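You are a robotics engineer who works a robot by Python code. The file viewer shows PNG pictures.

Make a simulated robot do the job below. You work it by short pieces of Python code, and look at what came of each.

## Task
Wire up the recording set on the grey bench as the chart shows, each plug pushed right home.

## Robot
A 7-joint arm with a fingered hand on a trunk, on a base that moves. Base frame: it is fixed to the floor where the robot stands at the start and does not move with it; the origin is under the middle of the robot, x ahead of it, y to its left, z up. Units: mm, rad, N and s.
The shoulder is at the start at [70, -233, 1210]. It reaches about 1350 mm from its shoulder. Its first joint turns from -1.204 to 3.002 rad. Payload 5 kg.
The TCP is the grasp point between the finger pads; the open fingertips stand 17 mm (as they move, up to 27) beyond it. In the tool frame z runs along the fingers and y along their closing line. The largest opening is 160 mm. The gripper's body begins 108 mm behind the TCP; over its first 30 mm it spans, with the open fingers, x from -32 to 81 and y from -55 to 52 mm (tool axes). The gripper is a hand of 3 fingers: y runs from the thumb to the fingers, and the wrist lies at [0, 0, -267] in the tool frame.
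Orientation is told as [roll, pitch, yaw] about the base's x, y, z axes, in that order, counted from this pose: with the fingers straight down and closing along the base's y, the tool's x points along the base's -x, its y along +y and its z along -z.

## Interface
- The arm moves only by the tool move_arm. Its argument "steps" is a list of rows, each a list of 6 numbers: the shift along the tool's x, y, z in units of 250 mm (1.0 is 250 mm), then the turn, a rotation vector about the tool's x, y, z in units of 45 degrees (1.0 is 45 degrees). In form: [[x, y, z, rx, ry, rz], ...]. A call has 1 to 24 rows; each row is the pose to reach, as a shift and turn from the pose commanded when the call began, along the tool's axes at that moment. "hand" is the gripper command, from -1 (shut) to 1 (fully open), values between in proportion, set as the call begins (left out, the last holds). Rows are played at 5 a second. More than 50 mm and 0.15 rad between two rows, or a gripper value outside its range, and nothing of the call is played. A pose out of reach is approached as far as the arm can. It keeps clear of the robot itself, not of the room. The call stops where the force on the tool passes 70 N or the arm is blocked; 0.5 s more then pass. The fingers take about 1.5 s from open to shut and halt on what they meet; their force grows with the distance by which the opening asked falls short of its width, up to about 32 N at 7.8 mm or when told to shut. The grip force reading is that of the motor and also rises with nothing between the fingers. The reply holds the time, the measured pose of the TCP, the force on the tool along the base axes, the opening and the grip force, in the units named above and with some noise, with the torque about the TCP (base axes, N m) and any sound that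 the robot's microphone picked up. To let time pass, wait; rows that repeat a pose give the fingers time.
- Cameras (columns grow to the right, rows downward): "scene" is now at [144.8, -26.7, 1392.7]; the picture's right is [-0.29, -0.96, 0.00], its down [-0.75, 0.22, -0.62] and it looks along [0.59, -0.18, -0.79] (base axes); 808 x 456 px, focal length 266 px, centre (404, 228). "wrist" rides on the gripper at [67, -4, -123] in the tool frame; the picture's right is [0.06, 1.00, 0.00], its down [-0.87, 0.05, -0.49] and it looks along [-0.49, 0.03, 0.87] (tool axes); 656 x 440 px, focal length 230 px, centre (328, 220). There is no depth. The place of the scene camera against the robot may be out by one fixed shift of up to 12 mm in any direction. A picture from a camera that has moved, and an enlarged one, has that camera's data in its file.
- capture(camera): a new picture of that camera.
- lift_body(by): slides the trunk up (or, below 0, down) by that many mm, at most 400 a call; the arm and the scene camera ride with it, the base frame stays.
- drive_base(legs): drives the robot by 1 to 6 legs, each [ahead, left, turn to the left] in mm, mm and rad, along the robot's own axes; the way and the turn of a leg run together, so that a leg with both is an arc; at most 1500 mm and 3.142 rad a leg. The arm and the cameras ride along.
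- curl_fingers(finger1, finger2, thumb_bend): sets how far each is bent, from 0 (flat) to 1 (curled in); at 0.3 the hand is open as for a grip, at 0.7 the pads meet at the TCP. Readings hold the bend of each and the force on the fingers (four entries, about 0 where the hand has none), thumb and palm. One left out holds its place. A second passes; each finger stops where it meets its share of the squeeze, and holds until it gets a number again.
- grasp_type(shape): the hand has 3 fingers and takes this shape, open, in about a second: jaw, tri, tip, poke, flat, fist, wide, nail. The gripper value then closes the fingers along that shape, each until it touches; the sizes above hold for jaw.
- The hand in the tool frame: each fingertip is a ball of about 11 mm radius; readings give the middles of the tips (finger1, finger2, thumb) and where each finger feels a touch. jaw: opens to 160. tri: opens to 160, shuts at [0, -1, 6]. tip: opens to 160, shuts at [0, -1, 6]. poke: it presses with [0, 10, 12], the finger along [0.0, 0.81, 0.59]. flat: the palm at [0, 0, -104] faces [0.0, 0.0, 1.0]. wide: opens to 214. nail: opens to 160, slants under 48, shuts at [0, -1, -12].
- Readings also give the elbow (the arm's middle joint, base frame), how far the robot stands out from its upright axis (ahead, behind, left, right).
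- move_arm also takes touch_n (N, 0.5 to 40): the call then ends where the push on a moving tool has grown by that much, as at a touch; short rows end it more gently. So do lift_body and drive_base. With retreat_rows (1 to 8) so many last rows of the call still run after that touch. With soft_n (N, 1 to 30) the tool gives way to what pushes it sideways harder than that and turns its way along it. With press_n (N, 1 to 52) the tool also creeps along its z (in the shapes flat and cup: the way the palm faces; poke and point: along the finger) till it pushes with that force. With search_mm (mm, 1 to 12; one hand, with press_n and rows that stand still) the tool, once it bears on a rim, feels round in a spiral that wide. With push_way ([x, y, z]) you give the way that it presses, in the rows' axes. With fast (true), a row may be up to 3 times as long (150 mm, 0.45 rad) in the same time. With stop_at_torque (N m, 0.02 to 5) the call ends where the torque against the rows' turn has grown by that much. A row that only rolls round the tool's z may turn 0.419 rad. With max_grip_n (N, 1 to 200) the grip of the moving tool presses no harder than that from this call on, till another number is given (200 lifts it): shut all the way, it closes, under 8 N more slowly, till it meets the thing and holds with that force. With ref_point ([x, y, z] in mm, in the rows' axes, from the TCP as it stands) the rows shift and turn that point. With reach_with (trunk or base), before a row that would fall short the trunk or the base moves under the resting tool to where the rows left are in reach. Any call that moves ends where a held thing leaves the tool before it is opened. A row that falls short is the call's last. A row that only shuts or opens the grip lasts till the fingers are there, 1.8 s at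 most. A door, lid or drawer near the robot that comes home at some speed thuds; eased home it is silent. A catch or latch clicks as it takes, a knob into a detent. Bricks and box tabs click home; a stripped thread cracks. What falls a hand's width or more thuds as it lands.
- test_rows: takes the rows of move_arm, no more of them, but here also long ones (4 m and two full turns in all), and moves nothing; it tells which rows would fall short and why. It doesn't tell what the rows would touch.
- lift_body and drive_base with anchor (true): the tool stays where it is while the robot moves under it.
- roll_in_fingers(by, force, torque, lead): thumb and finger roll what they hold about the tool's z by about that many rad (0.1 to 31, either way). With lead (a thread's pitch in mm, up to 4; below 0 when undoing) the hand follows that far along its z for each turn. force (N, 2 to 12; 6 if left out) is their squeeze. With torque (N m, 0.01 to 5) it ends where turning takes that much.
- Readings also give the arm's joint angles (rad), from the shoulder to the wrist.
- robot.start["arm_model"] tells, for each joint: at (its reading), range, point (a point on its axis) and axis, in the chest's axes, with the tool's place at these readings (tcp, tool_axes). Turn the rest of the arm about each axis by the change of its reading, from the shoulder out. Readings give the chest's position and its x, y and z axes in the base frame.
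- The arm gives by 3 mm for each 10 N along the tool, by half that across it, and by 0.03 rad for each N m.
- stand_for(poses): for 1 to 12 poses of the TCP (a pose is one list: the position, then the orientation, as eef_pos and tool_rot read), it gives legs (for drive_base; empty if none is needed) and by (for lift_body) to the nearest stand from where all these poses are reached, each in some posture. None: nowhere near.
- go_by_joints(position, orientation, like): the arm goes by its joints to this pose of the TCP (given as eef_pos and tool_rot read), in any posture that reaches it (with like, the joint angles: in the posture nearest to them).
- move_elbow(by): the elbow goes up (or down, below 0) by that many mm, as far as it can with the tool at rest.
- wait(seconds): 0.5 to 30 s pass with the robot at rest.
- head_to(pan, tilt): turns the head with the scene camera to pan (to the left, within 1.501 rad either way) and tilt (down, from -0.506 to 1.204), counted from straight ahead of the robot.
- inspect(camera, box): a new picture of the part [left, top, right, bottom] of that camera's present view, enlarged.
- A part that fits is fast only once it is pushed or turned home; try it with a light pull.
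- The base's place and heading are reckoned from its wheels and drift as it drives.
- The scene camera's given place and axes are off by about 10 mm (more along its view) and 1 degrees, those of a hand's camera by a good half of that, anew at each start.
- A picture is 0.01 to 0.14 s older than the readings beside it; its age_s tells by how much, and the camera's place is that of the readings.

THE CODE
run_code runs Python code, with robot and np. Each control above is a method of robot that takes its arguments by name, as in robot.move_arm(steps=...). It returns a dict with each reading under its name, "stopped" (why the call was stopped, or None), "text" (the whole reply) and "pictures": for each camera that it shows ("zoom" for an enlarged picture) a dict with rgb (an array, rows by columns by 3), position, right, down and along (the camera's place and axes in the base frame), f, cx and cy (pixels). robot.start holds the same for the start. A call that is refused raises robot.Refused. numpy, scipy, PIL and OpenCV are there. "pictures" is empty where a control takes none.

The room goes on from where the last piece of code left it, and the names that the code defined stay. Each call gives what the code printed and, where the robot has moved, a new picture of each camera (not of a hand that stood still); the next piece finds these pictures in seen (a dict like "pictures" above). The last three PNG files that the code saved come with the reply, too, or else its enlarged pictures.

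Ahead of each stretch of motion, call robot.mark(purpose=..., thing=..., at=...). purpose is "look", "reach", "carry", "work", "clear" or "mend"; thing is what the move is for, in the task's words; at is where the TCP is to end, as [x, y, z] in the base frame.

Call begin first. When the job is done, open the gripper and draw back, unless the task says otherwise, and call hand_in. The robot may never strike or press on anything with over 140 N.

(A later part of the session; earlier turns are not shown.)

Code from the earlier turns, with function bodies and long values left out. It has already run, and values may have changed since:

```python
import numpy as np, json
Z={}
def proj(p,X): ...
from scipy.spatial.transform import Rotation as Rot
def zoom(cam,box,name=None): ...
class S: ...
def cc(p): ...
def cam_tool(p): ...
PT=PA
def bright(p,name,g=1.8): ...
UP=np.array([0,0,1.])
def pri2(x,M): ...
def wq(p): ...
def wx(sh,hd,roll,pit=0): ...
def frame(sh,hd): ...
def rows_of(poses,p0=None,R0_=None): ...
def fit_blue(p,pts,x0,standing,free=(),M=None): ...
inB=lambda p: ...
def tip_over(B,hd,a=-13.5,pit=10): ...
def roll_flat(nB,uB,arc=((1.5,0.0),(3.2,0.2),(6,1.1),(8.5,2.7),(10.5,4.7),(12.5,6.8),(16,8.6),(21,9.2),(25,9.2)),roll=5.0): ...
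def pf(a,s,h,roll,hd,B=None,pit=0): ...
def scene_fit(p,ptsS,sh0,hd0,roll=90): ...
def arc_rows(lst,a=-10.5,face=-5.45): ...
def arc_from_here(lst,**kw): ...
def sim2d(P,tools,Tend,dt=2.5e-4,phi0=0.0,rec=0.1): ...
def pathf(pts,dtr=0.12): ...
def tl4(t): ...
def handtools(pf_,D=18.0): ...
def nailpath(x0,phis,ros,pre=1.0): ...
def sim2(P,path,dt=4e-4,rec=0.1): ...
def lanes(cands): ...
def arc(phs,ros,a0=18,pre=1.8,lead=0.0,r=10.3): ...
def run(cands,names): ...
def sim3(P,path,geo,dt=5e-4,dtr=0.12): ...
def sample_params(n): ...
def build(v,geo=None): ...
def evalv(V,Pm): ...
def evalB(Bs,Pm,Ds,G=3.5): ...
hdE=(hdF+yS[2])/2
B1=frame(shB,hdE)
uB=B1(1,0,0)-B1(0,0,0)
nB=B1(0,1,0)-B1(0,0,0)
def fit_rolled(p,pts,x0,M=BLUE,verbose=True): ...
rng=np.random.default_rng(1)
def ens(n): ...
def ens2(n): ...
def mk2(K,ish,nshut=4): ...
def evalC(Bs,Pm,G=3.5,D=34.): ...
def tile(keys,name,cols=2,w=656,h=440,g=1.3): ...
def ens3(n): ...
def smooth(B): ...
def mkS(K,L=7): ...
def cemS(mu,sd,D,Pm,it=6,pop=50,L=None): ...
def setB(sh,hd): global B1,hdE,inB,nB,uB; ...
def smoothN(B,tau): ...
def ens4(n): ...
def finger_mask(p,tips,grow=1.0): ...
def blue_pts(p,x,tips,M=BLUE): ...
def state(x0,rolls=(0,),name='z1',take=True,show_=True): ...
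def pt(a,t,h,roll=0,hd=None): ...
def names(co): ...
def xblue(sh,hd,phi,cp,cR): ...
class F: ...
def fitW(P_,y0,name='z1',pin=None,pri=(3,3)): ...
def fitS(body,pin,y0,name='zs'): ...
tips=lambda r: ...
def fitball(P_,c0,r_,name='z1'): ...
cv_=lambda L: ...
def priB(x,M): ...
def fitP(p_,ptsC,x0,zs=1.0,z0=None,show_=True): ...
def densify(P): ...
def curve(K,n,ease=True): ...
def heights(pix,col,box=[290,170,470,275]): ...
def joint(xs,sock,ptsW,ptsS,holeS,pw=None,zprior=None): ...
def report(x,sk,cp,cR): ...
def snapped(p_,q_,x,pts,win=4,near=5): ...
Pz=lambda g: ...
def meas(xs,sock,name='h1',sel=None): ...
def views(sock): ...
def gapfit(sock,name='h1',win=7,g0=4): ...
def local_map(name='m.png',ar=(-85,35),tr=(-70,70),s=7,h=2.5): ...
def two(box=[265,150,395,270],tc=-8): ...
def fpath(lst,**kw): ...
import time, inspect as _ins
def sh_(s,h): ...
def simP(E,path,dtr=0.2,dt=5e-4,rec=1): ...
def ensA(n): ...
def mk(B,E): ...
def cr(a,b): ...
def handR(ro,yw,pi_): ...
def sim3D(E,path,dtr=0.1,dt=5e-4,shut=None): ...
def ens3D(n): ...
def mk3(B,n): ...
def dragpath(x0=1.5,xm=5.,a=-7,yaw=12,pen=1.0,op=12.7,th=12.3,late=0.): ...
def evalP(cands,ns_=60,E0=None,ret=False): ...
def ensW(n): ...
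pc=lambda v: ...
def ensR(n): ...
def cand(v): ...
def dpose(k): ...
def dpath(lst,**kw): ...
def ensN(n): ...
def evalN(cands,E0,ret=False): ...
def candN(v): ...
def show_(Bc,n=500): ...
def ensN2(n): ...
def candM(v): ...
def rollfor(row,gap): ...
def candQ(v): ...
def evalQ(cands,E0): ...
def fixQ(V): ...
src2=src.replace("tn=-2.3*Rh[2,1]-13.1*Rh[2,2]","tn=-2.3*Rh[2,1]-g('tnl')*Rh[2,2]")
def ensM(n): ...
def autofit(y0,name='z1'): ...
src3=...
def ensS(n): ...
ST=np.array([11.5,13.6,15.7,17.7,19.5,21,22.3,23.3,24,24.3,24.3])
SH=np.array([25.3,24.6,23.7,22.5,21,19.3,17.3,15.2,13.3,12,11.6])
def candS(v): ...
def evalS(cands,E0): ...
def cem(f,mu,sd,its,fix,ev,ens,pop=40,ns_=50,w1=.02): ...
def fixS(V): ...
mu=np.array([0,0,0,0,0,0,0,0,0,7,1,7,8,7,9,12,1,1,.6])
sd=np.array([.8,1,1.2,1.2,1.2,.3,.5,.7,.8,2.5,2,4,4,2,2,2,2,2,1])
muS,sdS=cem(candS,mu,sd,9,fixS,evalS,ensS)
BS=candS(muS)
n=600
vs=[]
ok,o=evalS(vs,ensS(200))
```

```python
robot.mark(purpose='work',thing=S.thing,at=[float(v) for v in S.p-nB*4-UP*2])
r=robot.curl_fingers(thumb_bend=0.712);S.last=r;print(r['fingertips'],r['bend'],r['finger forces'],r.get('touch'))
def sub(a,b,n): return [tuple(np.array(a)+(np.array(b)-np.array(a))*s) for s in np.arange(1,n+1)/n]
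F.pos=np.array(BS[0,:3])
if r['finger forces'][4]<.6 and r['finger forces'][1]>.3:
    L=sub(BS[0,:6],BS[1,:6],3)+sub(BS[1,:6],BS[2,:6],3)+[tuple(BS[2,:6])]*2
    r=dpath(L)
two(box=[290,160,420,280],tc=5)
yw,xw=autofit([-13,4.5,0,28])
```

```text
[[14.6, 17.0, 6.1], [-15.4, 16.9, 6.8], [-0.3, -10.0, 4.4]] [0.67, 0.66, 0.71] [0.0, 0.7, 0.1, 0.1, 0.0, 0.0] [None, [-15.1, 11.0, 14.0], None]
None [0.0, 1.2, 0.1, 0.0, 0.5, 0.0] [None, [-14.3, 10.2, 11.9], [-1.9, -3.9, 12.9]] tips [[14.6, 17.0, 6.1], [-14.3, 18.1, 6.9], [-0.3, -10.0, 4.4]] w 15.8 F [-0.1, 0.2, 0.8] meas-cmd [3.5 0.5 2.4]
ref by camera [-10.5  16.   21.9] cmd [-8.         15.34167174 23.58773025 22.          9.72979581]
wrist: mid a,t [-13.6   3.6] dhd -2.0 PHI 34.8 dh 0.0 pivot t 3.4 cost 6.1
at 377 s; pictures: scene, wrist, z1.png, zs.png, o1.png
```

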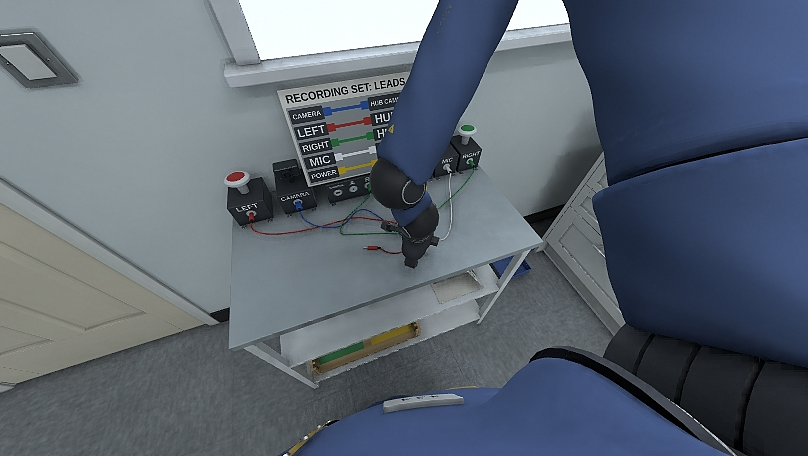

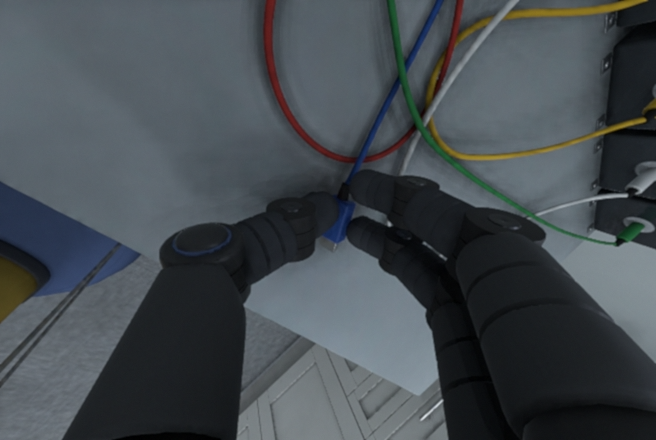

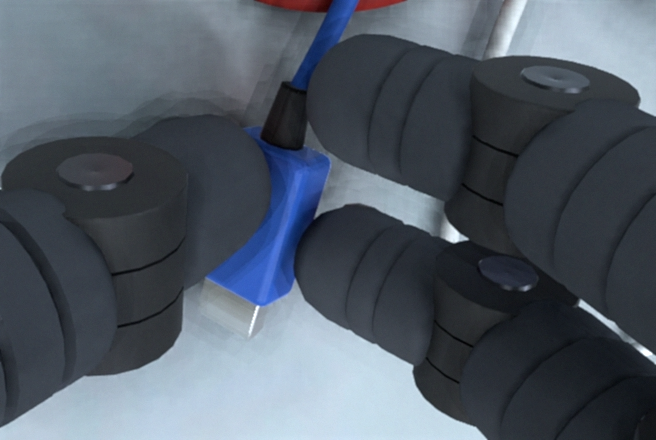

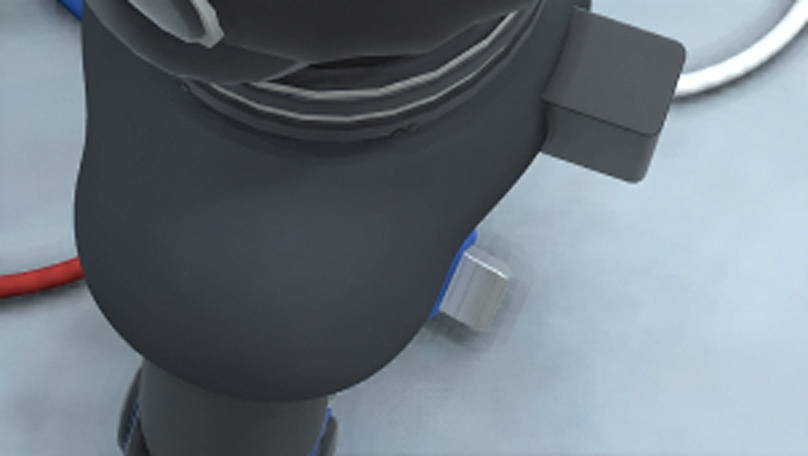

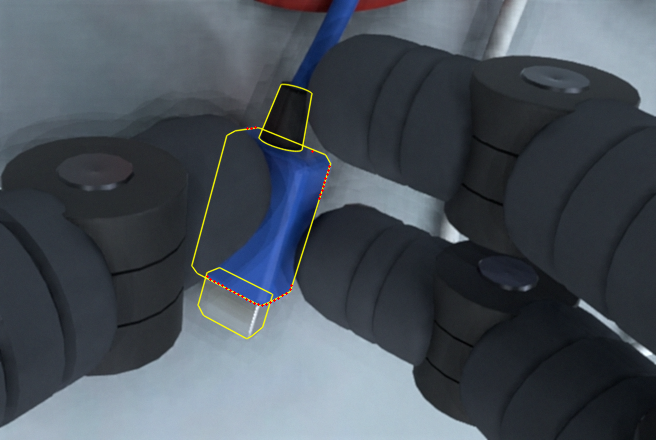

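```python
def ensT(n,ph=35,x0=3.6,yw0=-2,row=None):
    row=ROW0 if row is None else row
    E=ensS(n);U=lambda a,b:rng.uniform(a,b,n);E['ph0']=ph+U(-3,3);p=np.radians(E['ph0']);rf=E['rf'];hx=5.5-rf;hy=8.35-rf;E['x0']=x0+U(-.5,.5);E['yw0']=yw0+U(-1,1);yr=np.radians(E['yw0'])
    E['dt2']=U(-.3,.7);E['dt3']=U(-.8,.8);E['dh2']=U(-.5,.5);E['dh3']=1+U(-.5,.5);Rh=handR(*[np.radians(np.array([v])) for v in row[3:6]])[:,:,0]
    cz=hy*np.cos(p)+hx*np.sin(p)+rf
    def gap(C,R_):
        d=C-np.array([E['a0']-13.75,E['x0'],cz]);dt_=d[1]*np.cos(yr)-d[0]*np.sin(yr);lx=dt_*np.cos(p)-d[2]*np.sin(p);ly=dt_*np.sin(p)+d[2]*np.cos(p);return np.hypot(lx-np.clip(lx,-hx,hx),ly-np.clip(ly,-hy,hy))-rf-R_
    for it in range(6):
        g2=gap(np.array(row[:3])[:,None]+Rh@np.array([0*p,E['dt2'],E['dh2']]),10.3)+.45;E['dt2']-=g2*.8;E['dh2']-=g2*.55
        g3=gap(np.array(row[:3])[:,None]+Rh@np.array([0*p-15,-row[6]-21.55+E['dt3'],1.2+E['dh3']]),10.6)+.2;E['dt3']+=g3*.7;E['dh3']-=g3*.6
    E['dh1']=E['dh2']+U(-.4,.4);E['dt1']=E['dt2']+U(-.6,.4);return E
ROW0=np.array([-10.5,16,22.6,22,9.7,9.2,5.5]);E=ensT(500);print({k:np.percentile(E[k],[10,50,90]).round(1) for k in ('dt2','dh2','dt3','dh3')})
TT=np.array([16,17.3,18.5,19.4,20.1,20.7,21.2,21.6,21.8,21.8,21.6]);TH_=np.array([22.6,21.8,20.8,19.6,18.3,16.9,15.4,14,12.9,12.1,11.6])
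def candT(v):
    k=np.arange(11);B=np.zeros((11,7));B[:,0]=-10.5;B[:,1]=TT+np.interp(k,[0,2,4,6,8,10],[0,*v[0:5]]);B[:,2]=TH_+np.interp(k,[0,1,3,5,7,9],[0,*v[5:9],0])
    B[:,5]=np.interp(k,[0,5,10],[9.2,v[9],v[10]]);B[:,4]=np.interp(k,[0,5,10],[9.7,v[11],v[12]]);B[:,6]=np.r_[[5.5]*4,[v[13]]*3,[v[14]]*4]
    B[:,3]=np.interp(k,[0,2,4,6,8],[22,*v[15:18],99])
    for i in k[1:]: B[i,3]=min(B[i,3],rollfor(B[i],-.7))
    return B
def fixT(V): V[:,9:11]=np.clip(V[:,9:11],-3,14);V[:,13:15]=np.clip(V[:,13:15],2,15)
mu=np.array([0,0,0,0,0,0,0,0,0,10,1,12,10,8,12,19,13,7.]);sd=np.array([.6,.9,1.1,1.2,1.2,.25,.5,.7,.7,2.5,2,3,3,1.5,1.5,3,4,4])
muT,sdT=cem(candT,mu,sd,7,fixT,evalS,ensT);print(muT.round(2),sdT.round(2));print(candT(muT).round(1))
```

```text
{'dt2': array([0.1, 0.4, 0.7]), 'dh2': array([-0.2,  0.1,  0.5]), 'dt3': array([0.5, 1. , 1.5]), 'dh3': array([-0.3,  0.1,  0.5])}
0 mean cand 1.0 1.0 best 1.0 F 4.8 2.46 17
1 mean cand 1.0 1.0 best 1.0 F 4.5 2.24 35
2 mean cand 1.0 1.0 best 1.0 F 4.5 1.98 52
3 mean cand 1.0 1.0 best 0.99 F 4.6 2.18 64
4 mean cand 1.0 1.0 best 1.0 F 4.9 2.19 75
5 mean cand 1.0 1.0 best 1.0 F 4.7 1.93 87
6 mean cand 1.0 1.0 best 1.0 F 4.5 1.68 100
[-1.26 -0.72 -1.   -1.38 -1.46  0.19 -0.53  0.59  0.51  8.82  2.64 13.44
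 13.69  7.05 13.22 17.72 15.02  6.04] [0.53 0.69 0.82 0.92 0.97 0.25 0.4  0.72 0.58 2.02 1.46 2.35 2.58 0.93
 0.81 1.67 2.71 2.47]
[[-10.5  16.   22.6  22.    9.7   9.2   5.5]
 [-10.5  16.7  22.   19.9  10.4   9.1   5.5]
 [-10.5  17.2  20.6  17.7  11.2   9.    5.5]
 [-10.5  18.4  19.1  16.4  11.9   9.    5.5]
 [-10.5  19.4  18.3  15.   12.7   8.9   7.1]
 [-10.5  19.8  17.5  10.5  13.4   8.8   7.1]
 [-10.5  20.2  16.    6.   13.5   7.6   7.1]
 [-10.5  20.4  14.5   7.5  13.5   6.3  13.2]
 [-10.5  20.4  13.2   4.8  13.6   5.1  13.2]
 [-10.5  20.4  12.1   2.8  13.6   3.9  13.2]
 [-10.5  20.1  11.6   1.5  13.7   2.6  13.2]]
at 377 s; pictures: none, as the robot has not moved
```

```python
def simple(ch,op,dt=0):
    B=np.zeros((11,7));B[:,0]=-10.5;B[:,1]=np.array([16,16.9,17.8,18.6,19.3,19.9,20.3,20.6,20.7,20.7,20.5])+dt*np.linspace(0,1,11);B[:,2]=[22.6,21.8,20.7,19.5,18.3,17.1,15.8,14.4,13.1,12.1,11.6]
    B[:,3]=[22,20,17.8,15.6,13.2,10.8,8.4,6.3,4.3,2.6,1.5];B[:,4]=np.interp(np.arange(11),[0,5,10],[9.7,13,13]);B[:,5]=np.interp(np.arange(11),[0,5,10],[9.2,8.8,2.5]);B[:,6]=5.5;B[ch:,6]=op;return B
opts=[(11,5.5,0),(4,9,0),(4,11,0),(5,10,0),(5,12,0),(6,10,0),(6,12,0),(7,12,0),(6,11,1.5)]
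ok,o=evalS([simple(*k) for k in opts],ensT(200))
for i,k in enumerate(opts):
    oo=o[:,:,i*200:(i+1)*200];print(k,ok[i,::2].mean().round(2),ok[i,1::2].mean().round(2),'phi',np.median(oo[:10,3],1).round(0),'yaw',np.median(oo[[4,6,9,13],4],1).round(0),'F',np.median(oo[:10,5:8].max(0),1).round(1))
```

```text
(11, 5.5, 0) 0.49 0.42 phi [37. 41. 46. 50. 54. 58. 62. 67. 71. 75.] yaw [-2. -2. -4. -2.] F [6.  7.3 7.1]
(4, 9, 0) 0.87 0.93 phi [37. 41. 46. 52. 60. 65. 70. 76. 82. 86.] yaw [-3. -5. -7. -5.] F [4.6 4.1 3.8]
(4, 11, 0) 0.95 0.9 phi [37. 41. 46. 55. 61. 67. 73. 79. 85. 88.] yaw [-4. -5. -6. -6.] F [3.2 3.1 2.2]
(5, 10, 0) 0.96 0.99 phi [37. 41. 46. 50. 58. 66. 71. 78. 84. 87.] yaw [-3. -5. -7. -6.] F [4.1 4.1 3. ]
(5, 12, 0) 0.96 0.88 phi [37. 41. 46. 50. 60. 65. 71. 79. 85. 89.] yaw [-3. -6. -6. -6.] F [2.2 4.1 2.4]
(6, 10, 0) 0.96 0.99 phi [37. 41. 46. 50. 54. 62. 71. 77. 84. 87.] yaw [-2. -6. -8. -7.] F [4.2 5.1 3.2]
(6, 12, 0) 1.0 0.99 phi [37. 41. 46. 50. 54. 64. 74. 81. 88. 89.] yaw [-2. -7. -9. -7.] F [2.5 5.1 3. ]
(7, 12, 0) 1.0 1.0 phi [37. 41. 46. 50. 54. 58. 70. 81. 88. 89.] yaw [-2. -5. -9. -8.] F [2.7 6.  3.6]
(6, 11, 1.5) 0.96 0.99 phi [38. 42. 46. 50. 55. 62. 71. 78. 85. 88.] yaw [-2. -6. -7. -7.] F [3.1 4.2 3.9]
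at 377 s; pictures: none, as the robot has not moved
```

```python
BT=simple(6,12);F.pos=BT[0,:3].copy()
L=[q for i in range(5) for q in sub(BT[i,:6],BT[i+1,:6],2)]+[tuple(BT[5,:6])]
robot.mark(purpose='work',thing=S.thing,at=[float(v) for v in dpose(L[-1])[0]])
r=dpath(L)
two(box=[290,160,420,280],tc=5)
yw,xw=autofit([-13.6,5,-3,56])
```

```text
stopped in row 3: the held thing left the tool; the commanded pose is now the measured one [0.1, 0.7, 0.1, 0.1, 0.1, 0.0] [None, [-14.4, 10.6, 12.9], None] tips [[14.6, 17.0, 6.1], [-14.3, 18.1, 6.9], [-0.3, -10.0, 4.4]] w 15.7 F [0.1, -0.6, 1.1] meas-cmd [0. 0. 0.]
ref by camera [-10.8  16.8  22.7] cmd [-10.5  19.9  17.1  10.8  13. ]
wrist: mid a,t [-13.4   4.9] dhd -5.2 PHI 36.9 dh 0.7 pivot t 4.3 cost 5.0
at 378 s; pictures: scene, wrist, z1.png, zs.png, o1.png
```

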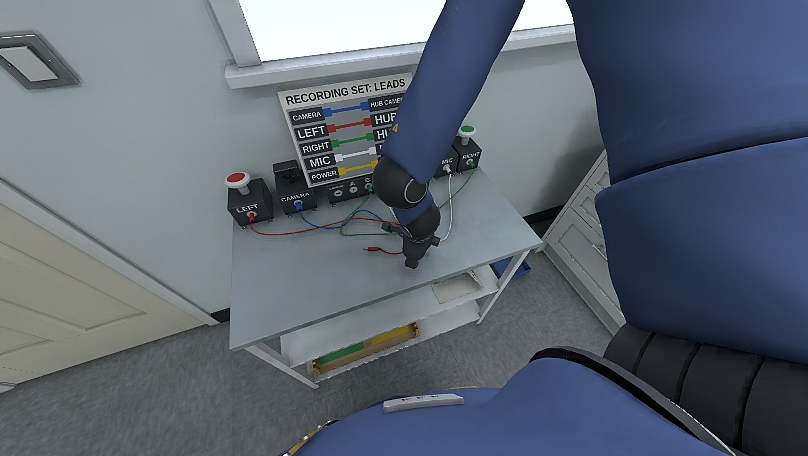

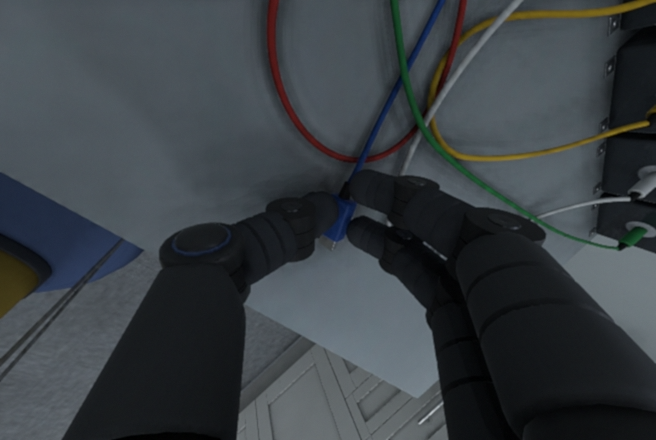

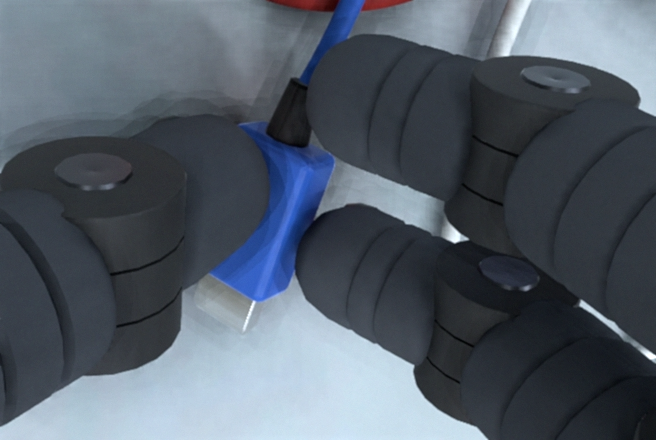

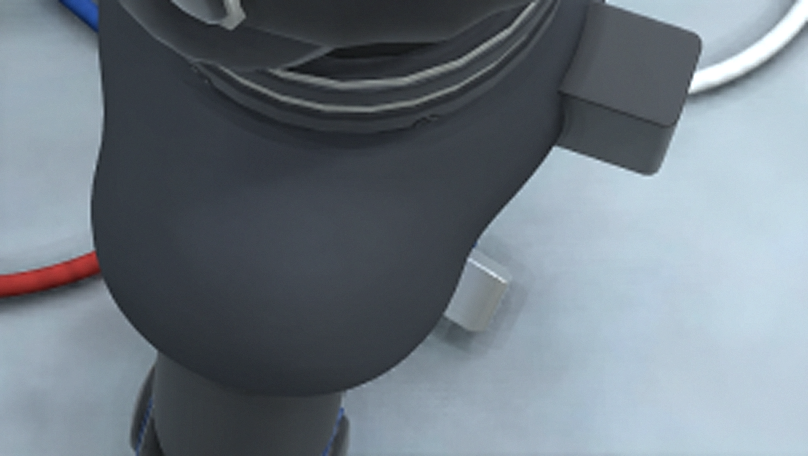

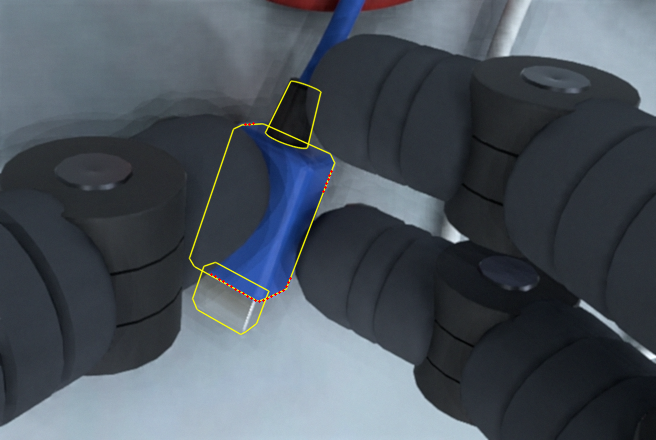

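```python
def handangles(R):
    Mh=np.array([uB,-nB,UP])@R@np.diag([-1,1,-1]);a=Rot.from_matrix(Mh).as_euler('XZY',degrees=True);return a
print(handangles(S.R).round(1))
F.pos=np.array([-10.6,16.8,22.4]);cur=np.r_[F.pos,handangles(S.R)]
BT[:,4]=np.interp(np.arange(11),[0,5,10],[10,11.5,11.5])
L=sub(cur,BT[2,:6],3)+[q for i in range(2,5) for q in sub(BT[i,:6],BT[i+1,:6],2)]+[tuple(BT[5,:6])]
r=dpath(L)
two(box=[290,160,420,280],tc=5)
yw,xw=autofit([-13.6,5,-5,54])
```

```text
[21.5 10.5  9.1]
None [0.2, 0.9, 0.0, 0.1, 1.2, 0.1] [None, [-12.8, 8.7, 6.5], [-2.8, -0.5, 8.6]] tips [[14.6, 17.0, 6.1], [-14.3, 18.1, 6.9], [-0.3, -10.0, 4.4]] w 15.8 F [0.3, 0.5, 0.2] meas-cmd [-0.8 -0.8 -0.6]
ref by camera [-9.7 19.6 16.6] cmd [-10.5  19.9  17.1  10.8  11.5]
wrist: mid a,t [-14.7   4.1] dhd -4.4 PHI 57.3 dh 1.7 pivot t 0.1 cost 58.8
at 381 s; pictures: scene, wrist, z1.png, zs.png, o1.png
```

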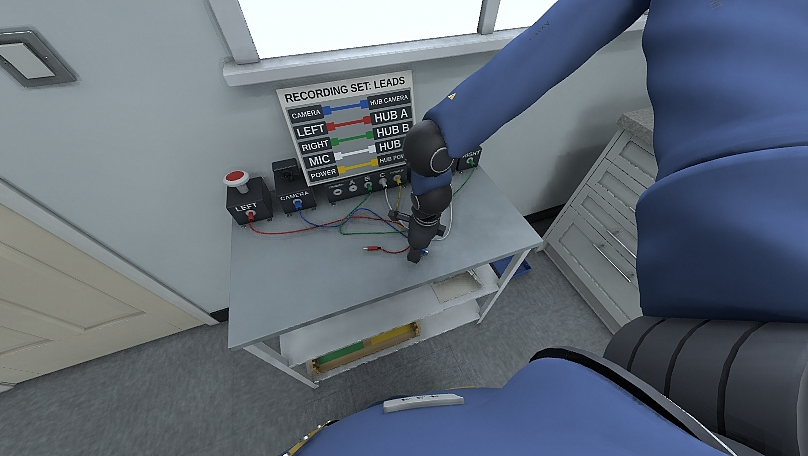

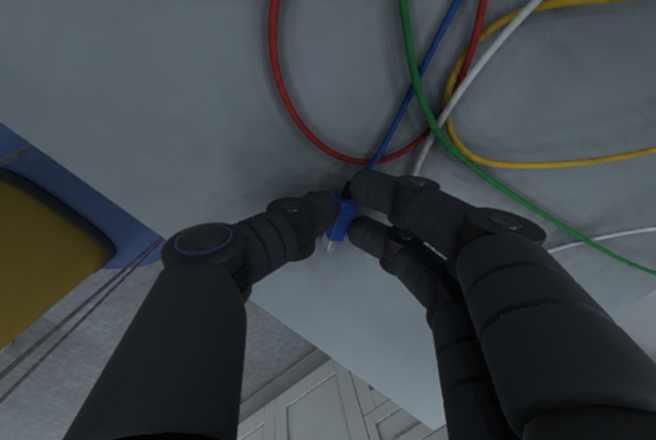

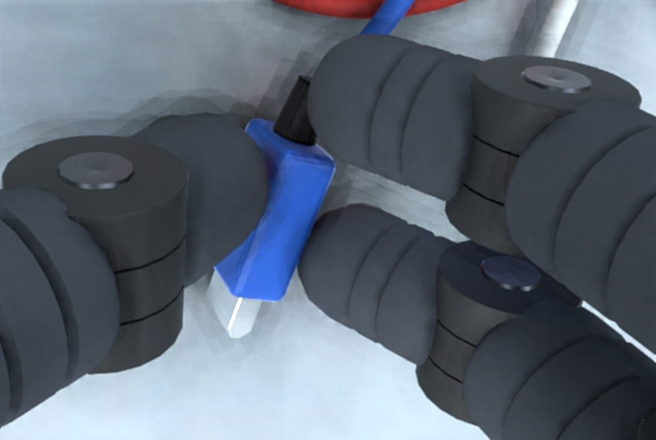

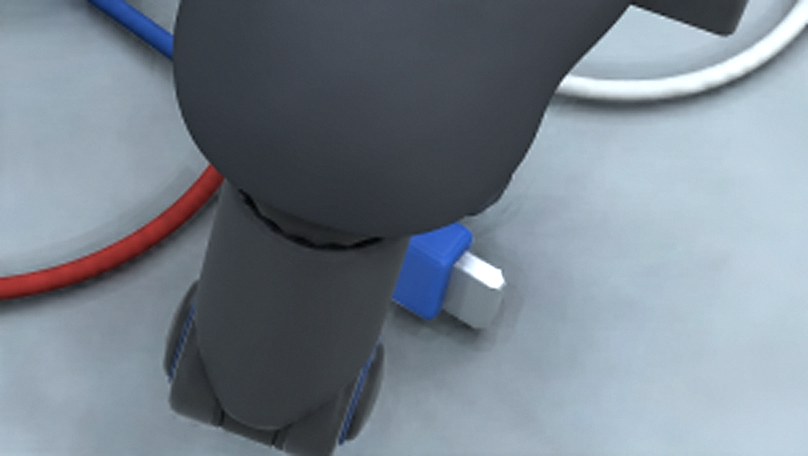

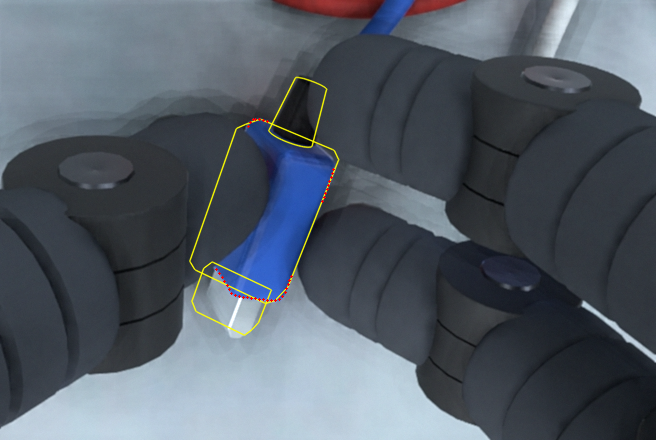

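```python
Pw=np.array([(246,128),(252,119),(266,121),(320,145),(335,166),(322,200),(300,250),(289,285),(279,300),(255,299),(232,294),(216,268)],float)
yw,xw=fitW(Pw,[-14,5,-5,10],pin=np.array([(209,292),(218,315),(232,337),(248,333),(258,310)],float))
ys=fitS([(395,301),(412,310),(430,319),(438,313),(473,236),(466,228),(457,222)],[(468,252),(500,269),(506,281),(497,315),(483,329),(465,321),(445,309)],[-13.9,5,-5,10])
sc=cc(robot.capture(camera='scene')['pictures']['scene']);c=proj(sc,PT['hubCAM']);zoom('scene',[c[0]-48,c[1]-14,c[0]+44,c[1]+36],'sv');bright(Z['sv'],'sv.png',1.4)
```

```text
wrist: mid a,t [-14.8   4.7] dhd -3.7 PHI 7.3 dh 1.1 pivot t 9.0 cost 7.3
scene: mid a,t [-13.4   5.2] dhd -4.5 PHI 8.4 pivot t 9.4 cost 6.9
at 381 s; pictures: o1.png, o2.png, sv.png
```

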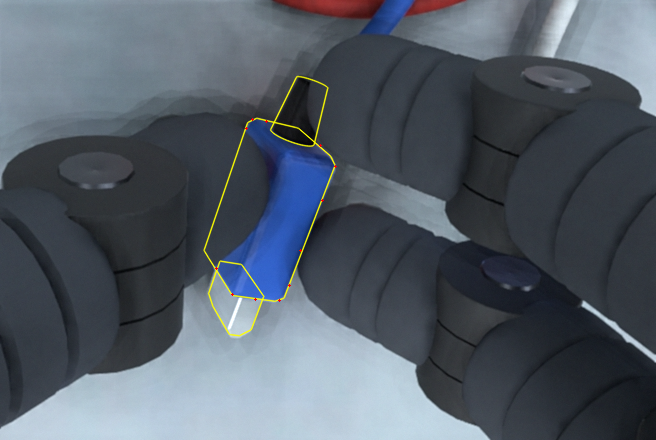

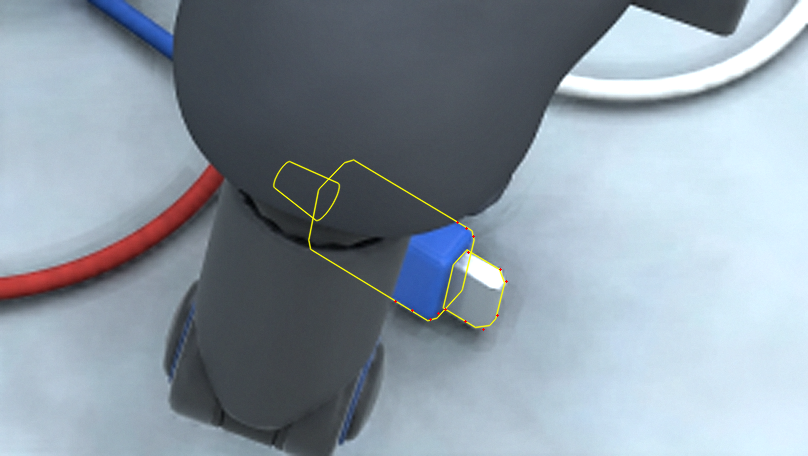

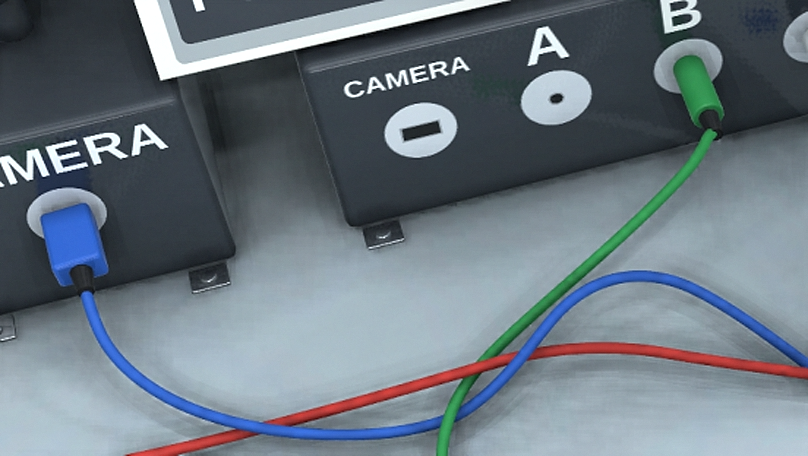

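```python
src4=src3.replace("RB=np.array([10.3,10.3,10.6,10.3,10.6,.4,.4,.4],f4)[:,None];","RB=np.array([10.3,10.3,10.6,10.3,10.6,.4,.4,.4],f4)[:,None]+np.array([1,1,1,1,1,0,0,0],f4)[:,None]*g('dR');sr=np.zeros((2,n),f4);rho=np.array([g('rhof'),g('rhob')]);wh=np.zeros(n,f4);")
src4=src4.replace("C2,ey=geo(P);VB=","wh=np.radians(P[3]-ro_)/(10*dt);C2,ey=geo(P);VB=").replace("                P+=(path[i-1]","                ro_=P[3].copy();P+=(path[i-1]")
src4=src4.replace("M+=u*(kt*ph-t0+st_)","lim=rho*np.array([N.sum(0),Nb.sum(0)]);sr=np.clip(sr-f4(100)*dt*np.array([wu-wh,wu]),-lim,lim);M+=u*(kt*ph-t0+st_+sr.sum(0))")
src4=src4.replace("Wv=Wv+(M/I[1]+u*((M*u).sum(0)*(1/I[0]-1/I[1])))*dt;","Wv=Wv+(M/I[1]+u*((M*u).sum(0)*(1/I[0]-1/I[1])))*dt;Wv=Wv-u*((Wv*u).sum(0)*(1-1/(1+cv*dt/I[0])));").replace("kf=f4(9.);","kf=f4(9.);cv=g('cv')*f4(dtr/.2)+0*kt;")
exec(src4)
def ensC(n):
    E=ensS(n);U=lambda a,b:rng.uniform(a,b,n);LU=lambda a,b:np.exp(U(np.log(a),np.log(b)));on=lambda p:rng.random(n)<p
    E.update(mub=U(.15,.7),muf=U(.1,.9),mun=U(.05,.7),k=LU(.3,15),dR=U(-1.2,0),rhof=U(0,6)*on(.5),rhob=U(0,2)*on(.3),cv=LU(.3,30)*on(.5),ph0=np.zeros(n),x0=.5+U(-.4,.4),dt2=U(-.5,.5),dt3=U(-.5,1.2),dh2=U(-.6,.5),dh3=U(0,1.2),tau=U(.04,.12));E['dh1']=E['dh2'];return E
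SEQ=[(-7.8,3.9,28.9,22,14,1.5),(-8.2,2.4,29.0,22,14,3),(-8.3,2.4,27.2,22,14,4),(-8.3,2.5,26.7,22,14,4.2),(-8.3,4.6,26.6,22,14,5.2),(-8.3,7.2,26.3,22,11.4,6.3),(-8.6,9.8,25.7,22,8.9,7.3),(-9,11.6,25.2,22,7.4,7.8),(-9,11.6,25.2,22,7.4,7.8)]
SEQ=[(*k,12.7) for k in SEQ];iA=len(SEQ)-2;SEQ+=[SEQ[-1]]*3;iB=len(SEQ)-2
SEQ+=[(*SEQ[-1][:6],5.5)]+[(*k,5.5) for k in sub(SEQ[-1][:6],(-10.5,16,22.8,22,9.7,9.2),6)];SEQ+=[SEQ[-1]]*2;iC=len(SEQ)-2
SEQ+=[(*k,5.5) for k in sub(SEQ[-1][:6],(-10.6,16.8,22.6,21.3,10.5,9.1),2)];SEQ+=[SEQ[-1]];iD=len(SEQ)-2
SEQ+=[(*k,5.5) for k in sub(SEQ[-1][:6],(-10.5,17.8,20.7,17.8,10.6,9),3)+sub((-10.5,17.8,20.7,17.8,10.6,9),(-10,19.7,17.1,10.8,11.5,8.8),6)];SEQ+=[SEQ[-1]]*2
n=5000;EC=ensC(n);P=mk3(SEQ,n);EC['e1']=rng.uniform(-.5,1.8,n);P[2:8,2]+=EC['e1']*np.array([.7,1,1,1,.7,.2])[:,None]
t0_=time.time();oC=sim3N(EC,P);print(time.time()-t0_)
def rep(nm,m):
    print(nm,m.sum())
    if m.any():
        for k in ('mub','muf','mun','k','dR','rhof','rhob','cv','e1','rf'): print('   ',k,pc(EC[k][m]))
mB=(abs(oC[iB,3]-13)<5)&(abs(oC[iB,1]-1.9)<1);mC=(abs(oC[iC,3]-35)<5)&(abs(oC[iC,1]-3.8)<1.2);mE=abs(oC[-1,3]-8)<8;mA=oC[iA,3]<7
rep('B',mB);rep('B+C',mB&mC);rep('C+E',mC&mE);rep('B+C+E',mB&mC&mE);rep('all',mA&mB&mC&mE)
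```

```text
97.56132078170776
B 190
    mub [0.24 0.39 0.49 0.6  0.68]
    muf [0.13 0.24 0.42 0.71 0.85]
    mun [0.09 0.23 0.36 0.47 0.62]
    k [ 0.42  0.81  2.02  5.75 12.61]
    dR [-1.14 -0.78 -0.48 -0.19 -0.03]
    rhof [0.   0.   1.22 4.13 5.69]
    rhob [0.   0.   0.   0.65 1.72]
    cv [ 0.    0.    1.45  9.4  24.06]
    e1 [-0.46 -0.28  0.05  0.48  1.04]
    rf [0.54 0.71 0.92 1.12 1.34]
B+C 21
    mub [0.22 0.28 0.39 0.43 0.57]
    muf [0.16 0.51 0.72 0.8  0.88]
    mun [0.09 0.12 0.16 0.28 0.45]
    k [0.56 1.08 2.   3.12 6.  ]
    dR [-1.15 -0.74 -0.43 -0.12 -0.02]
    rhof [0.   0.   0.   1.65 2.43]
    rhob [0.   0.   0.   0.   1.73]
    cv [ 0.    0.    1.67  9.26 21.33]
    e1 [-0.46 -0.17  0.18  0.85  1.14]
    rf [0.54 0.73 1.03 1.15 1.33]
C+E 14
    mub [0.17 0.21 0.25 0.3  0.38]
    muf [0.19 0.26 0.32 0.37 0.54]
    mun [0.28 0.46 0.54 0.57 0.66]
    k [0.71 1.35 2.3  3.89 7.24]
    dR [-0.95 -0.86 -0.61 -0.57 -0.44]
    rhof [0.   0.   0.   0.   1.39]
    rhob [0. 0. 0. 0. 0.]
    cv [0.   0.   0.   0.   0.84]
    e1 [-0.4  -0.06  0.7   1.04  1.18]
    rf [0.58 0.72 0.76 0.9  1.29]
B+C+E 0
all 0
at 381 s; pictures: none, as the robot has not moved
```

```python
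def pair(e,D,R2=9.8,R3=10.2):
    e=np.radians(e);ys=np.arange(-8,22,.02);dd=np.clip(ys,0,14.3);tx=-8.6-np.sqrt(np.maximum((R3+1.2)**2-(ys-dd)**2,0));fx=tx+D*np.cos(e);fy=ys+D*np.sin(e)
    g=np.hypot(fx-np.clip(fx,-8.6,0),fy-np.clip(fy,0,14.3))-1.2-R2;i=np.where(g<=0)[0].max();return fx[i],fy[i],tx[i],ys[i]
def geomrows(pe,D,piv0=4.3):
    out=[]
    for ph,e in pe:
        fx,fy,tx,ty=pair(e,D);p=np.radians(ph);c,s=np.cos(p),np.sin(p);pv=piv0+1.2*p
        out.append((pv+fx*c+fy*s,1.2-fx*s+fy*c,e-ph,fx,ty))
    return np.array(out)
PE=[(0,24),(12,33),(25,38),(38,41),(50,45),(62,52),(73,63),(83,74),(90,81)]
print(geomrows(PE,24).round(1))
def ensV(n):
    E=ensC(n);U=lambda a,b:rng.uniform(a,b,n);h1=np.arange(n)%3<2;mu_=U(.21,.4);z=np.zeros(n)
    E.update(mub=np.where(h1,mu_,U(.2,.38)),muf=np.where(h1,mu_,U(.4,.9)),mun=np.where(h1,mu_,U(.15,.7)),k=np.exp(U(np.log(.6),np.log(6))),dR=U(-.9,-.1),rhof=U(0,2)*(rng.random(n)<.25),rhob=z,cv=U(0,3)*(rng.random(n)<.25),x0=U(-.6,.6),dt2=U(-.4,.4),dt3=U(-.7,.7),dh2=U(-.4,.4),dh3=U(-.5,.5),dt1=z+9);E['dh1']=E['dh2'];return E
def rowfor(a,t,h,el,Deff,yaw,pitch,dz=1.5):
    # roll and opening so that the thumb stands Deff away at elevation el in the plug's cross-section
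    y_,p_=np.radians(yaw),np.radians(pitch);hz=15*np.sin(p_)+(1.2+dz)*np.cos(p_);ax=-15*np.cos(p_)+(1.2+dz)*np.sin(p_);lat=np.sqrt(Deff**2-hz**2);D=(lat+ax*np.sin(y_))/np.cos(y_)
    return (a,t,h,el+np.degrees(np.arctan2(hz,lat)),yaw,pitch,D-21.55)
def candV(v):
    G=geomrows(PE,v[0]);k=np.arange(len(G));G[:,1]-=np.interp(k,[0,3,6,8],v[1:5]);G[:,2]+=np.interp(k,[0,2,4,6,8],v[5:10]);G[:,0]+=np.interp(k,[0,4,8],[0,v[10],v[11]])
    B=np.array([rowfor(-11,*g[:3],v[0],v[12],0) for g in G]);B[:,3]=np.minimum(B[:,3],26);return np.vstack([B[0]+[0,0,3,0,0,0,0],B,B[-1]])
def evalV(cands,E0):
    ns_=len(E0['W']);E={k:np.tile(v,len(cands)) for k,v in E0.items()};E['dh3']=E['dh3']+1.5;P=np.concatenate([mk3(B,ns_) for B in cands],2)
    P[2:,1:3]+=np.tile(np.cumsum(rng.normal(0,.2,(len(P)-2,2,ns_)),0),len(cands));o=sim3N(E,P);return np.clip((o[-1,3]-55)/25,0,1).reshape(len(cands),ns_),o
v0=np.array([24,.8,.8,.8,.8,0,0,0,0,0,0,0,25.]);print(candV(v0).round(1))
vs=[]
for D_,yw_ in ((24,25),(24,12),(26,25),(26,12),(22,25),(28,25)):
    v=v0.copy();v[0]=D_;v[12]=yw_;vs.append(candV(v))
ok,o=evalV(vs,ensV(240))
for i in range(len(vs)):
    oo=o[:,:,i*240:(i+1)*240];print(ok[i].mean().round(2),'phi',np.median(oo[:,3],1).round(0),'5%',np.percentile(oo[:,3],5,axis=1).round(0),'yaw',np.median(oo[-1,4]).round(0),'F',np.median(oo[:,5:8].max(0),1).round(1))
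```

```text
[[  6.3  26.3  24.    2.   15.3]
 [  9.9  25.9  21.    0.1  12.2]
 [ 14.5  24.6  13.   -1.1  10.5]
 [ 19.2  22.3   3.   -1.9   9.5]
 [ 22.8  19.8  -5.   -3.    8.3]
 [ 25.5  17.7 -10.   -5.2   6.4]
 [ 27.3  17.3 -10.   -9.1   3.9]
 [ 28.4  17.4  -9.  -13.4   1.1]
 [ 28.5  17.4  -9.  -16.2  -1.4]]
[[-11.    6.3  28.5  26.   25.    0.   -2.2]
 [-11.    6.3  25.5  26.   25.    0.   -2.2]
 [-11.    9.9  25.1  26.   25.    0.   -2.2]
 [-11.   14.5  23.8  19.5  25.    0.   -2.2]
 [-11.   19.2  21.5   9.5  25.    0.   -2.2]
 [-11.   22.8  19.    1.5  25.    0.   -2.2]
 [-11.   25.5  16.9  -3.5  25.    0.   -2.2]
 [-11.   27.3  16.5  -3.5  25.    0.   -2.2]
 [-11.   28.4  16.6  -2.5  25.    0.   -2.2]
 [-11.   28.5  16.6  -2.5  25.    0.   -2.2]
 [-11.   28.5  16.6  -2.5  25.    0.   -2.2]]
0.86 phi [ 0.  8. 22. 39. 54. 65. 73. 78. 80. 80.] 5% [-0.  2. 16. 32. 43. 53. 59. 62. 64. 64.] yaw -1.0 F [0.  2.4 2.3]
0.8 phi [ 0.  8. 22. 39. 53. 64. 72. 78. 80. 80.] 5% [-0.  2. 13. 30. 41. 50. 54. 57. 58. 58.] yaw -4.0 F [0.  2.4 2.1]
0.7 phi [ 0.  7. 21. 40. 55. 66. 72. 74. 74. 75.] 5% [-0.  1. 12. 27. 42. 52. 57. 56. 55. 55.] yaw -1.0 F [0.  2.1 2.1]
0.61 phi [ 0.  7. 21. 40. 54. 65. 71. 73. 73. 73.] 5% [-0.  1.  8. 21. 35. 46. 50. 51. 50. 50.] yaw -4.0 F [0.  2.1 1.7]
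0.83 phi [ 0.  7. 21. 36. 48. 59. 69. 75. 78. 79.] 5% [-1.  3. 15. 30. 41. 51. 57. 61. 63. 65.] yaw -3.0 F [0.  3.3 2.8]
0.45 phi [ 0.  4. 17. 35. 51. 63. 67. 66. 66. 66.] 5% [-0.  0.  8. 20. 31. 43. 49. 51. 50. 50.] yaw -1.0 F [0.  1.9 1.9]
at 381 s; pictures: none, as the robot has not moved
```

```python
exec(src4.replace("-1,1),f4(7))","-1,1),np.array([20,7,7],f4)[:,None])").replace("q=np.minimum(q+f4(25*10)*dt*","q=np.minimum(q+np.array([700,250,250],f4)[:,None]*dt*"))
def flatpose(b2,D,piv,R2=9.8,R3=10.2):
    # finger2 on the far corner at normal b2; the thumb on the near corner; returns t,h,elevation
    f=np.array([piv+14.3+(R2+1.2)*np.sin(np.radians(b2)),9.8+(R2+1.2)*np.cos(np.radians(b2))]);bs=np.radians(np.arange(-5,76,.25));th=np.array([piv-(R3+1.2)*np.sin(bs),9.8+(R3+1.2)*np.cos(bs)])
    i=np.argmin(abs(np.hypot(*(f[:,None]-th))-D));return f[0],f[1],np.degrees(np.arctan2(f[1]-th[1,i],f[0]-th[0,i]))
def candW(v,a=-10.):
    D1,D2,D3,yaw=v[0],v[1],v[2],v[3];pe=np.array([(0,24),(12,32),(25,36),(38,38),(50,41),(62,47),(73,56),(83,68),(90,79)],float);k=np.arange(9);pe[:,1]+=np.interp(k,[0,2,4,6,8],[0,*v[4:8]])
    G=geomrows(pe,D1)[:,:3];G[:,1]-=np.interp(k,[0,3,6,8],v[8:12]);G[:,0]+=np.interp(k,[0,4,8],[0,v[12],v[13]]);piv=6.2+v[13];rows=[rowfor(a,*g,D1,yaw,0) for g in G]
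    def fp(b,D,pen):
        t,h,el=flatpose(b,D,piv);return rowfor(a,t,h-pen,el,D,yaw,0,dz=.8 if D<30 else .3)
    st=lambda D:rows.append((*rows[-1][:6],rowfor(a,0,0,0,D,yaw,0,dz=.5)[6]))
    st(D2);rows+=[fp((55+v[14])/2,D2,v[15]),fp(v[14],D2,v[15])];st(D3);p_=fp(v[16],D3,v[17]);rows.append(p_)
    e_=np.array([a,piv+14.3+10.3+v[18],11.8,1,yaw-v[19],v[20],p_[6]]);rows+=[tuple((np.array(p_)+e_)/2),tuple(e_)]
    B=np.array(rows);B[:,3]=np.minimum(B[:,3],26);B[10:12,6]=B[9,6];B[13:,6]=B[12,6];return np.vstack([B[0]+[0,0,3,0,0,0,0],B])
def evalW(cands,E0):
    ns_=len(E0['W']);E={k:np.tile(v,len(cands)) for k,v in E0.items()};E['dh3']=E['dh3']+.9;P=np.concatenate([mk3(list(B)+[B[-1]]*3+[B[-1]+[0,0,8,0,0,0,0]]*2,ns_) for B in cands],2);nb=len(cands[0])
    P[2:nb-1,1:3]+=np.tile(np.cumsum(rng.normal(0,.15,(nb-3,2,ns_)),0),len(cands));o=sim3N(E,P,shut=nb)
    return (.6*np.clip((o[nb+1,3]-55)/25,0,1)+.4*((abs(o[-1,3]-90)<20)&(o[-1,2]>10))).reshape(len(cands),ns_),o
vW=np.array([24,28,33.5,22, 0,0,0,0, .9,.9,.9,.9, 0,0, 30,.8,45,.8,-.5,4,0.]);print(candW(vW).round(1))
n=360;ok,o=evalW([candW(vW)],ensV(n));print(ok.mean(),((abs(o[-1,3]-90)<20)&(o[-1,2]>10)).mean());print(np.median(o,2).round(1));print(np.percentile(o[:,3],[5,15],axis=1).round(0))
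```

```text
[[-10.    6.3  28.4  26.   22.    0.   -1.9]
 [-10.    6.3  25.4  26.   22.    0.   -1.9]
 [-10.   10.2  25.   26.   22.    0.   -1.9]
 [-10.   15.   23.5  17.5  22.    0.   -1.9]
 [-10.   19.8  20.9   6.5  22.    0.   -1.9]
 [-10.   23.5  18.   -2.5  22.    0.   -1.9]
 [-10.   26.2  15.4  -8.5  22.    0.   -1.9]
 [-10.   28.1  14.  -10.5  22.    0.   -1.9]
 [-10.   29.5  14.3  -8.5  22.    0.   -1.9]
 [-10.   29.1  15.7  -4.5  22.    0.   -1.9]
 [-10.   29.1  15.7  -4.5  22.    0.    2.5]
 [-10.   27.9  17.1   1.2  22.    0.    2.5]
 [-10.   26.   18.5   7.3  22.    0.    2.5]
 [-10.   26.   18.5   7.3  22.    0.    8.5]
 [-10.   28.3  16.8  11.1  22.    0.    8.5]
 [-10.   29.3  14.3   6.1  20.    0.    8.5]
 [-10.   30.3  11.8   1.   18.    0.    8.5]]
0.11695927417733604 0.0
[[-13.7  -0.    8.3   0.    0.    0.    0.    0.    0. ]
 [-13.7   1.3   8.7   8.4  -0.    0.    2.1   0.    0. ]
 [-13.7   3.7   9.3  23.8  -0.    0.    2.5   0.    0. ]
 [-13.7   5.9   9.3  42.4  -0.6   0.    1.9   0.2   0. ]
 [-13.8   7.7   8.7  57.6  -1.9   0.    0.9   0.4   0. ]
 [-13.7   9.5   7.7  69.6  -2.3   0.    0.7   0.8   0. ]
 [-13.7  10.8   6.7  79.1  -2.4   0.    0.6   1.8   0. ]
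 [-13.7  11.8   5.7  86.9  -2.5   0.    0.    2.7   0. ]
 [-13.7  11.9   5.5  87.4  -2.4   0.    0.    3.5   0. ]
 [-13.3  10.8   6.5  79.   -2.4   0.    0.    3.5   0. ]
 [-13.3   9.7   7.3  70.7  -2.4   0.    0.    4.7   0. ]
 [-13.3   8.8   7.8  62.9  -2.4   0.    0.    6.9   0. ]
 [-12.9   8.    9.2  45.9  -1.8   0.    0.    1.1   0. ]
 [-12.7   9.2   9.3  24.3   0.    0.    0.    0.4   0. ]
 [-13.1  10.6   9.   16.8   1.2   0.    0.    0.1   0. ]
 [-13.5  11.7   8.9  14.4   1.7   0.    0.    0.1   0. ]
 [-13.4  13.    8.7   8.7   2.5   1.    1.3   2.3   0. ]
 [-13.1  13.    8.7   7.8   5.1   1.8   1.9   3.5   0. ]
 [-13.1  13.    8.7   7.7   5.8   1.9   2.    3.7   0. ]
 [-12.7  13.1  13.1   9.6   2.6   0.4   1.9   3.5   0. ]
 [-12.3  13.2  15.7   8.8   0.7   1.1   2.    2.9   0. ]]
[[-0.  4. 19. 35. 49. 61. 70. 76. 76. 68. 58. 47. 17.  0.  1.  1.  3.  4.
   4.  5.  5.]
 [-0.  6. 21. 38. 52. 64. 73. 80. 80. 72. 64. 55. 29.  9.  5.  4.  5.  5.
   5.  7.  6.]]
at 381 s; pictures: none, as the robot has not moved
```

```python
BW=candW(vW);n=1500;EV=ensV(n);EV['dh3']=EV['dh3']+.9;oV=sim3N(EV,mk3(list(BW[:7])+[BW[6]]*2,n));print(np.percentile(oV[-1,[1,3,4,6,7]],[5,50,95],axis=1).round(1),BW[6].round(1))
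EV['x0']=oV[-1,1];EV['ph0']=oV[-1,3]-1.5;EV['yw0']=oV[-1,4]
def ensE(n):
    i=rng.integers(0,500,n)*3+np.arange(n)%3;return {k:v[i] for k,v in EV.items()}
# rows: t,h,roll ; opening steps after rows 2 and 5
E0R=np.array([(27.2,14.8,-9),(27.5,15,-7),(27,16,-2),(26.3,17,3),(25.8,17.2,7),(27,15.5,7),(28,13.5,4),(28.5,11.8,1)],float)
def candE(v):
    R_=E0R+np.array([np.interp(np.arange(8),[0,1,3,4,5,7],v[6*j:6*j+6]) for j in range(3)]).T;R_[7,1:]=[11.8,1];o1,o2=v[18],v[19];yw_=np.interp(np.arange(8),[1,4,7],[22,v[20],v[21]]);pi_=np.interp(np.arange(8),[4,7],[0,v[22]])
    B=[BW[6]]
    for i in range(8):
        if i in (2,5): B.append(np.r_[B[-1][:6],o1 if i==2 else o2])
        B.append(np.r_[-10,R_[i],yw_[i],pi_[i],B[-1][6]])
    return np.array(B)
def evalE(cands,E0):
    ns_=len(E0['W']);E={k:np.tile(v,len(cands)) for k,v in E0.items()};P=np.concatenate([mk3(list(B)+[B[-1]]*2+[B[-1]+[0,0,8,0,0,0,0]]*2,ns_) for B in cands],2);nb=len(cands[0])
    P[1:nb-1,1:3]+=np.tile(np.cumsum(rng.normal(0,.18,(nb-2,2,ns_)),0),len(cands));o=sim3N(E,P,shut=nb)
    return (.25*np.clip((o[:nb,3].mean(0)-20)/60,0,1)+.45*np.clip((o[nb,3]-50)/35,0,1)+.3*((abs(o[-1,3]-90)<20)&(o[-1,2]>10))).reshape(len(cands),ns_),o
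def fixE(V): V[:,18]=np.clip(V[:,18],-1,8);V[:,19]=np.clip(V[:,19],3,13);V[:,22]=np.clip(V[:,22],-4,4)
mu=np.r_[np.zeros(18),2.5,7.5,22,20,0];sd=np.r_[[1.]*6,[.8]*6,[2.5]*6,1.3,1.5,3,4,2]
muE,sdE=cem(candE,mu,sd,11,fixE,evalE,ensE,pop=56,ns_=30,w1=0);print(muE.round(1),sdE.round(1));print(candE(muE).round(1))
```

```text
[[ 9.4 67.  -5.5  0.   0.2]
 [10.1 74.6 -2.3  0.6  0.9]
 [10.7 83.5  1.1  1.9  2.1]] [-10.   26.2  15.4  -8.5  22.    0.   -1.9]
0 mean cand 0.29 0.22 best 0.46 F 11.4 0.04 14
1 mean cand 0.28 0.34 best 0.57 F 13.1 0.06 27
2 mean cand 0.43 0.34 best 0.6 F 14.2 0.11 40
3 mean cand 0.49 0.46 best 0.58 F 15.1 0.13 53
4 mean cand 0.51 0.62 best 0.64 F 14.8 0.4 66
5 mean cand 0.59 0.6 best 0.63 F 15.7 0.58 80
6 mean cand 0.62 0.62 best 0.66 F 15.8 0.64 94
7 mean cand 0.64 0.62 best 0.67 F 16.4 0.77 107
8 mean cand 0.67 0.63 best 0.66 F 16.8 0.49 121
9 mean cand 0.69 0.66 best 0.69 F 17.4 0.5 134
10 mean cand 0.66 0.64 best 0.66 F 15.6 0.6 146
[ 1.7  3.1 -0.1 -4.7  0.   0.2 -0.6 -0.9  1.  -0.5 -0.1  0.5  3.9  5.
  7.   1.7 -2.6 -3.1 -0.5  5.3 25.6 11.3  2.5] [1.  0.8 0.6 0.9 0.8 1.1 0.6 0.7 0.7 0.6 0.6 0.6 2.  1.6 1.8 1.8 1.7 2.4
 0.7 1.3 3.  3.5 1.6]
[[-10.   26.2  15.4  -8.5  22.    0.   -1.9]
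 [-10.   28.9  14.2  -5.1  22.    0.   -1.9]
 [-10.   30.6  14.1  -2.   22.    0.   -1.9]
 [-10.   30.6  14.1  -2.   22.    0.   -0.5]
 [-10.   28.5  16.1   4.   23.2   0.   -0.5]
 [-10.   26.2  18.   10.   24.4   0.   -0.5]
 [-10.   21.1  16.7   8.7  25.6   0.   -0.5]
 [-10.   21.1  16.7   8.7  25.6   0.    5.3]
 [-10.   27.   15.4   4.4  20.8   0.8   5.3]
 [-10.   28.1  13.7   1.1  16.1   1.7   5.3]
 [-10.   28.7  11.8   1.   11.3   2.5   5.3]]
at 381 s; pictures: none, as the robot has not moved
```

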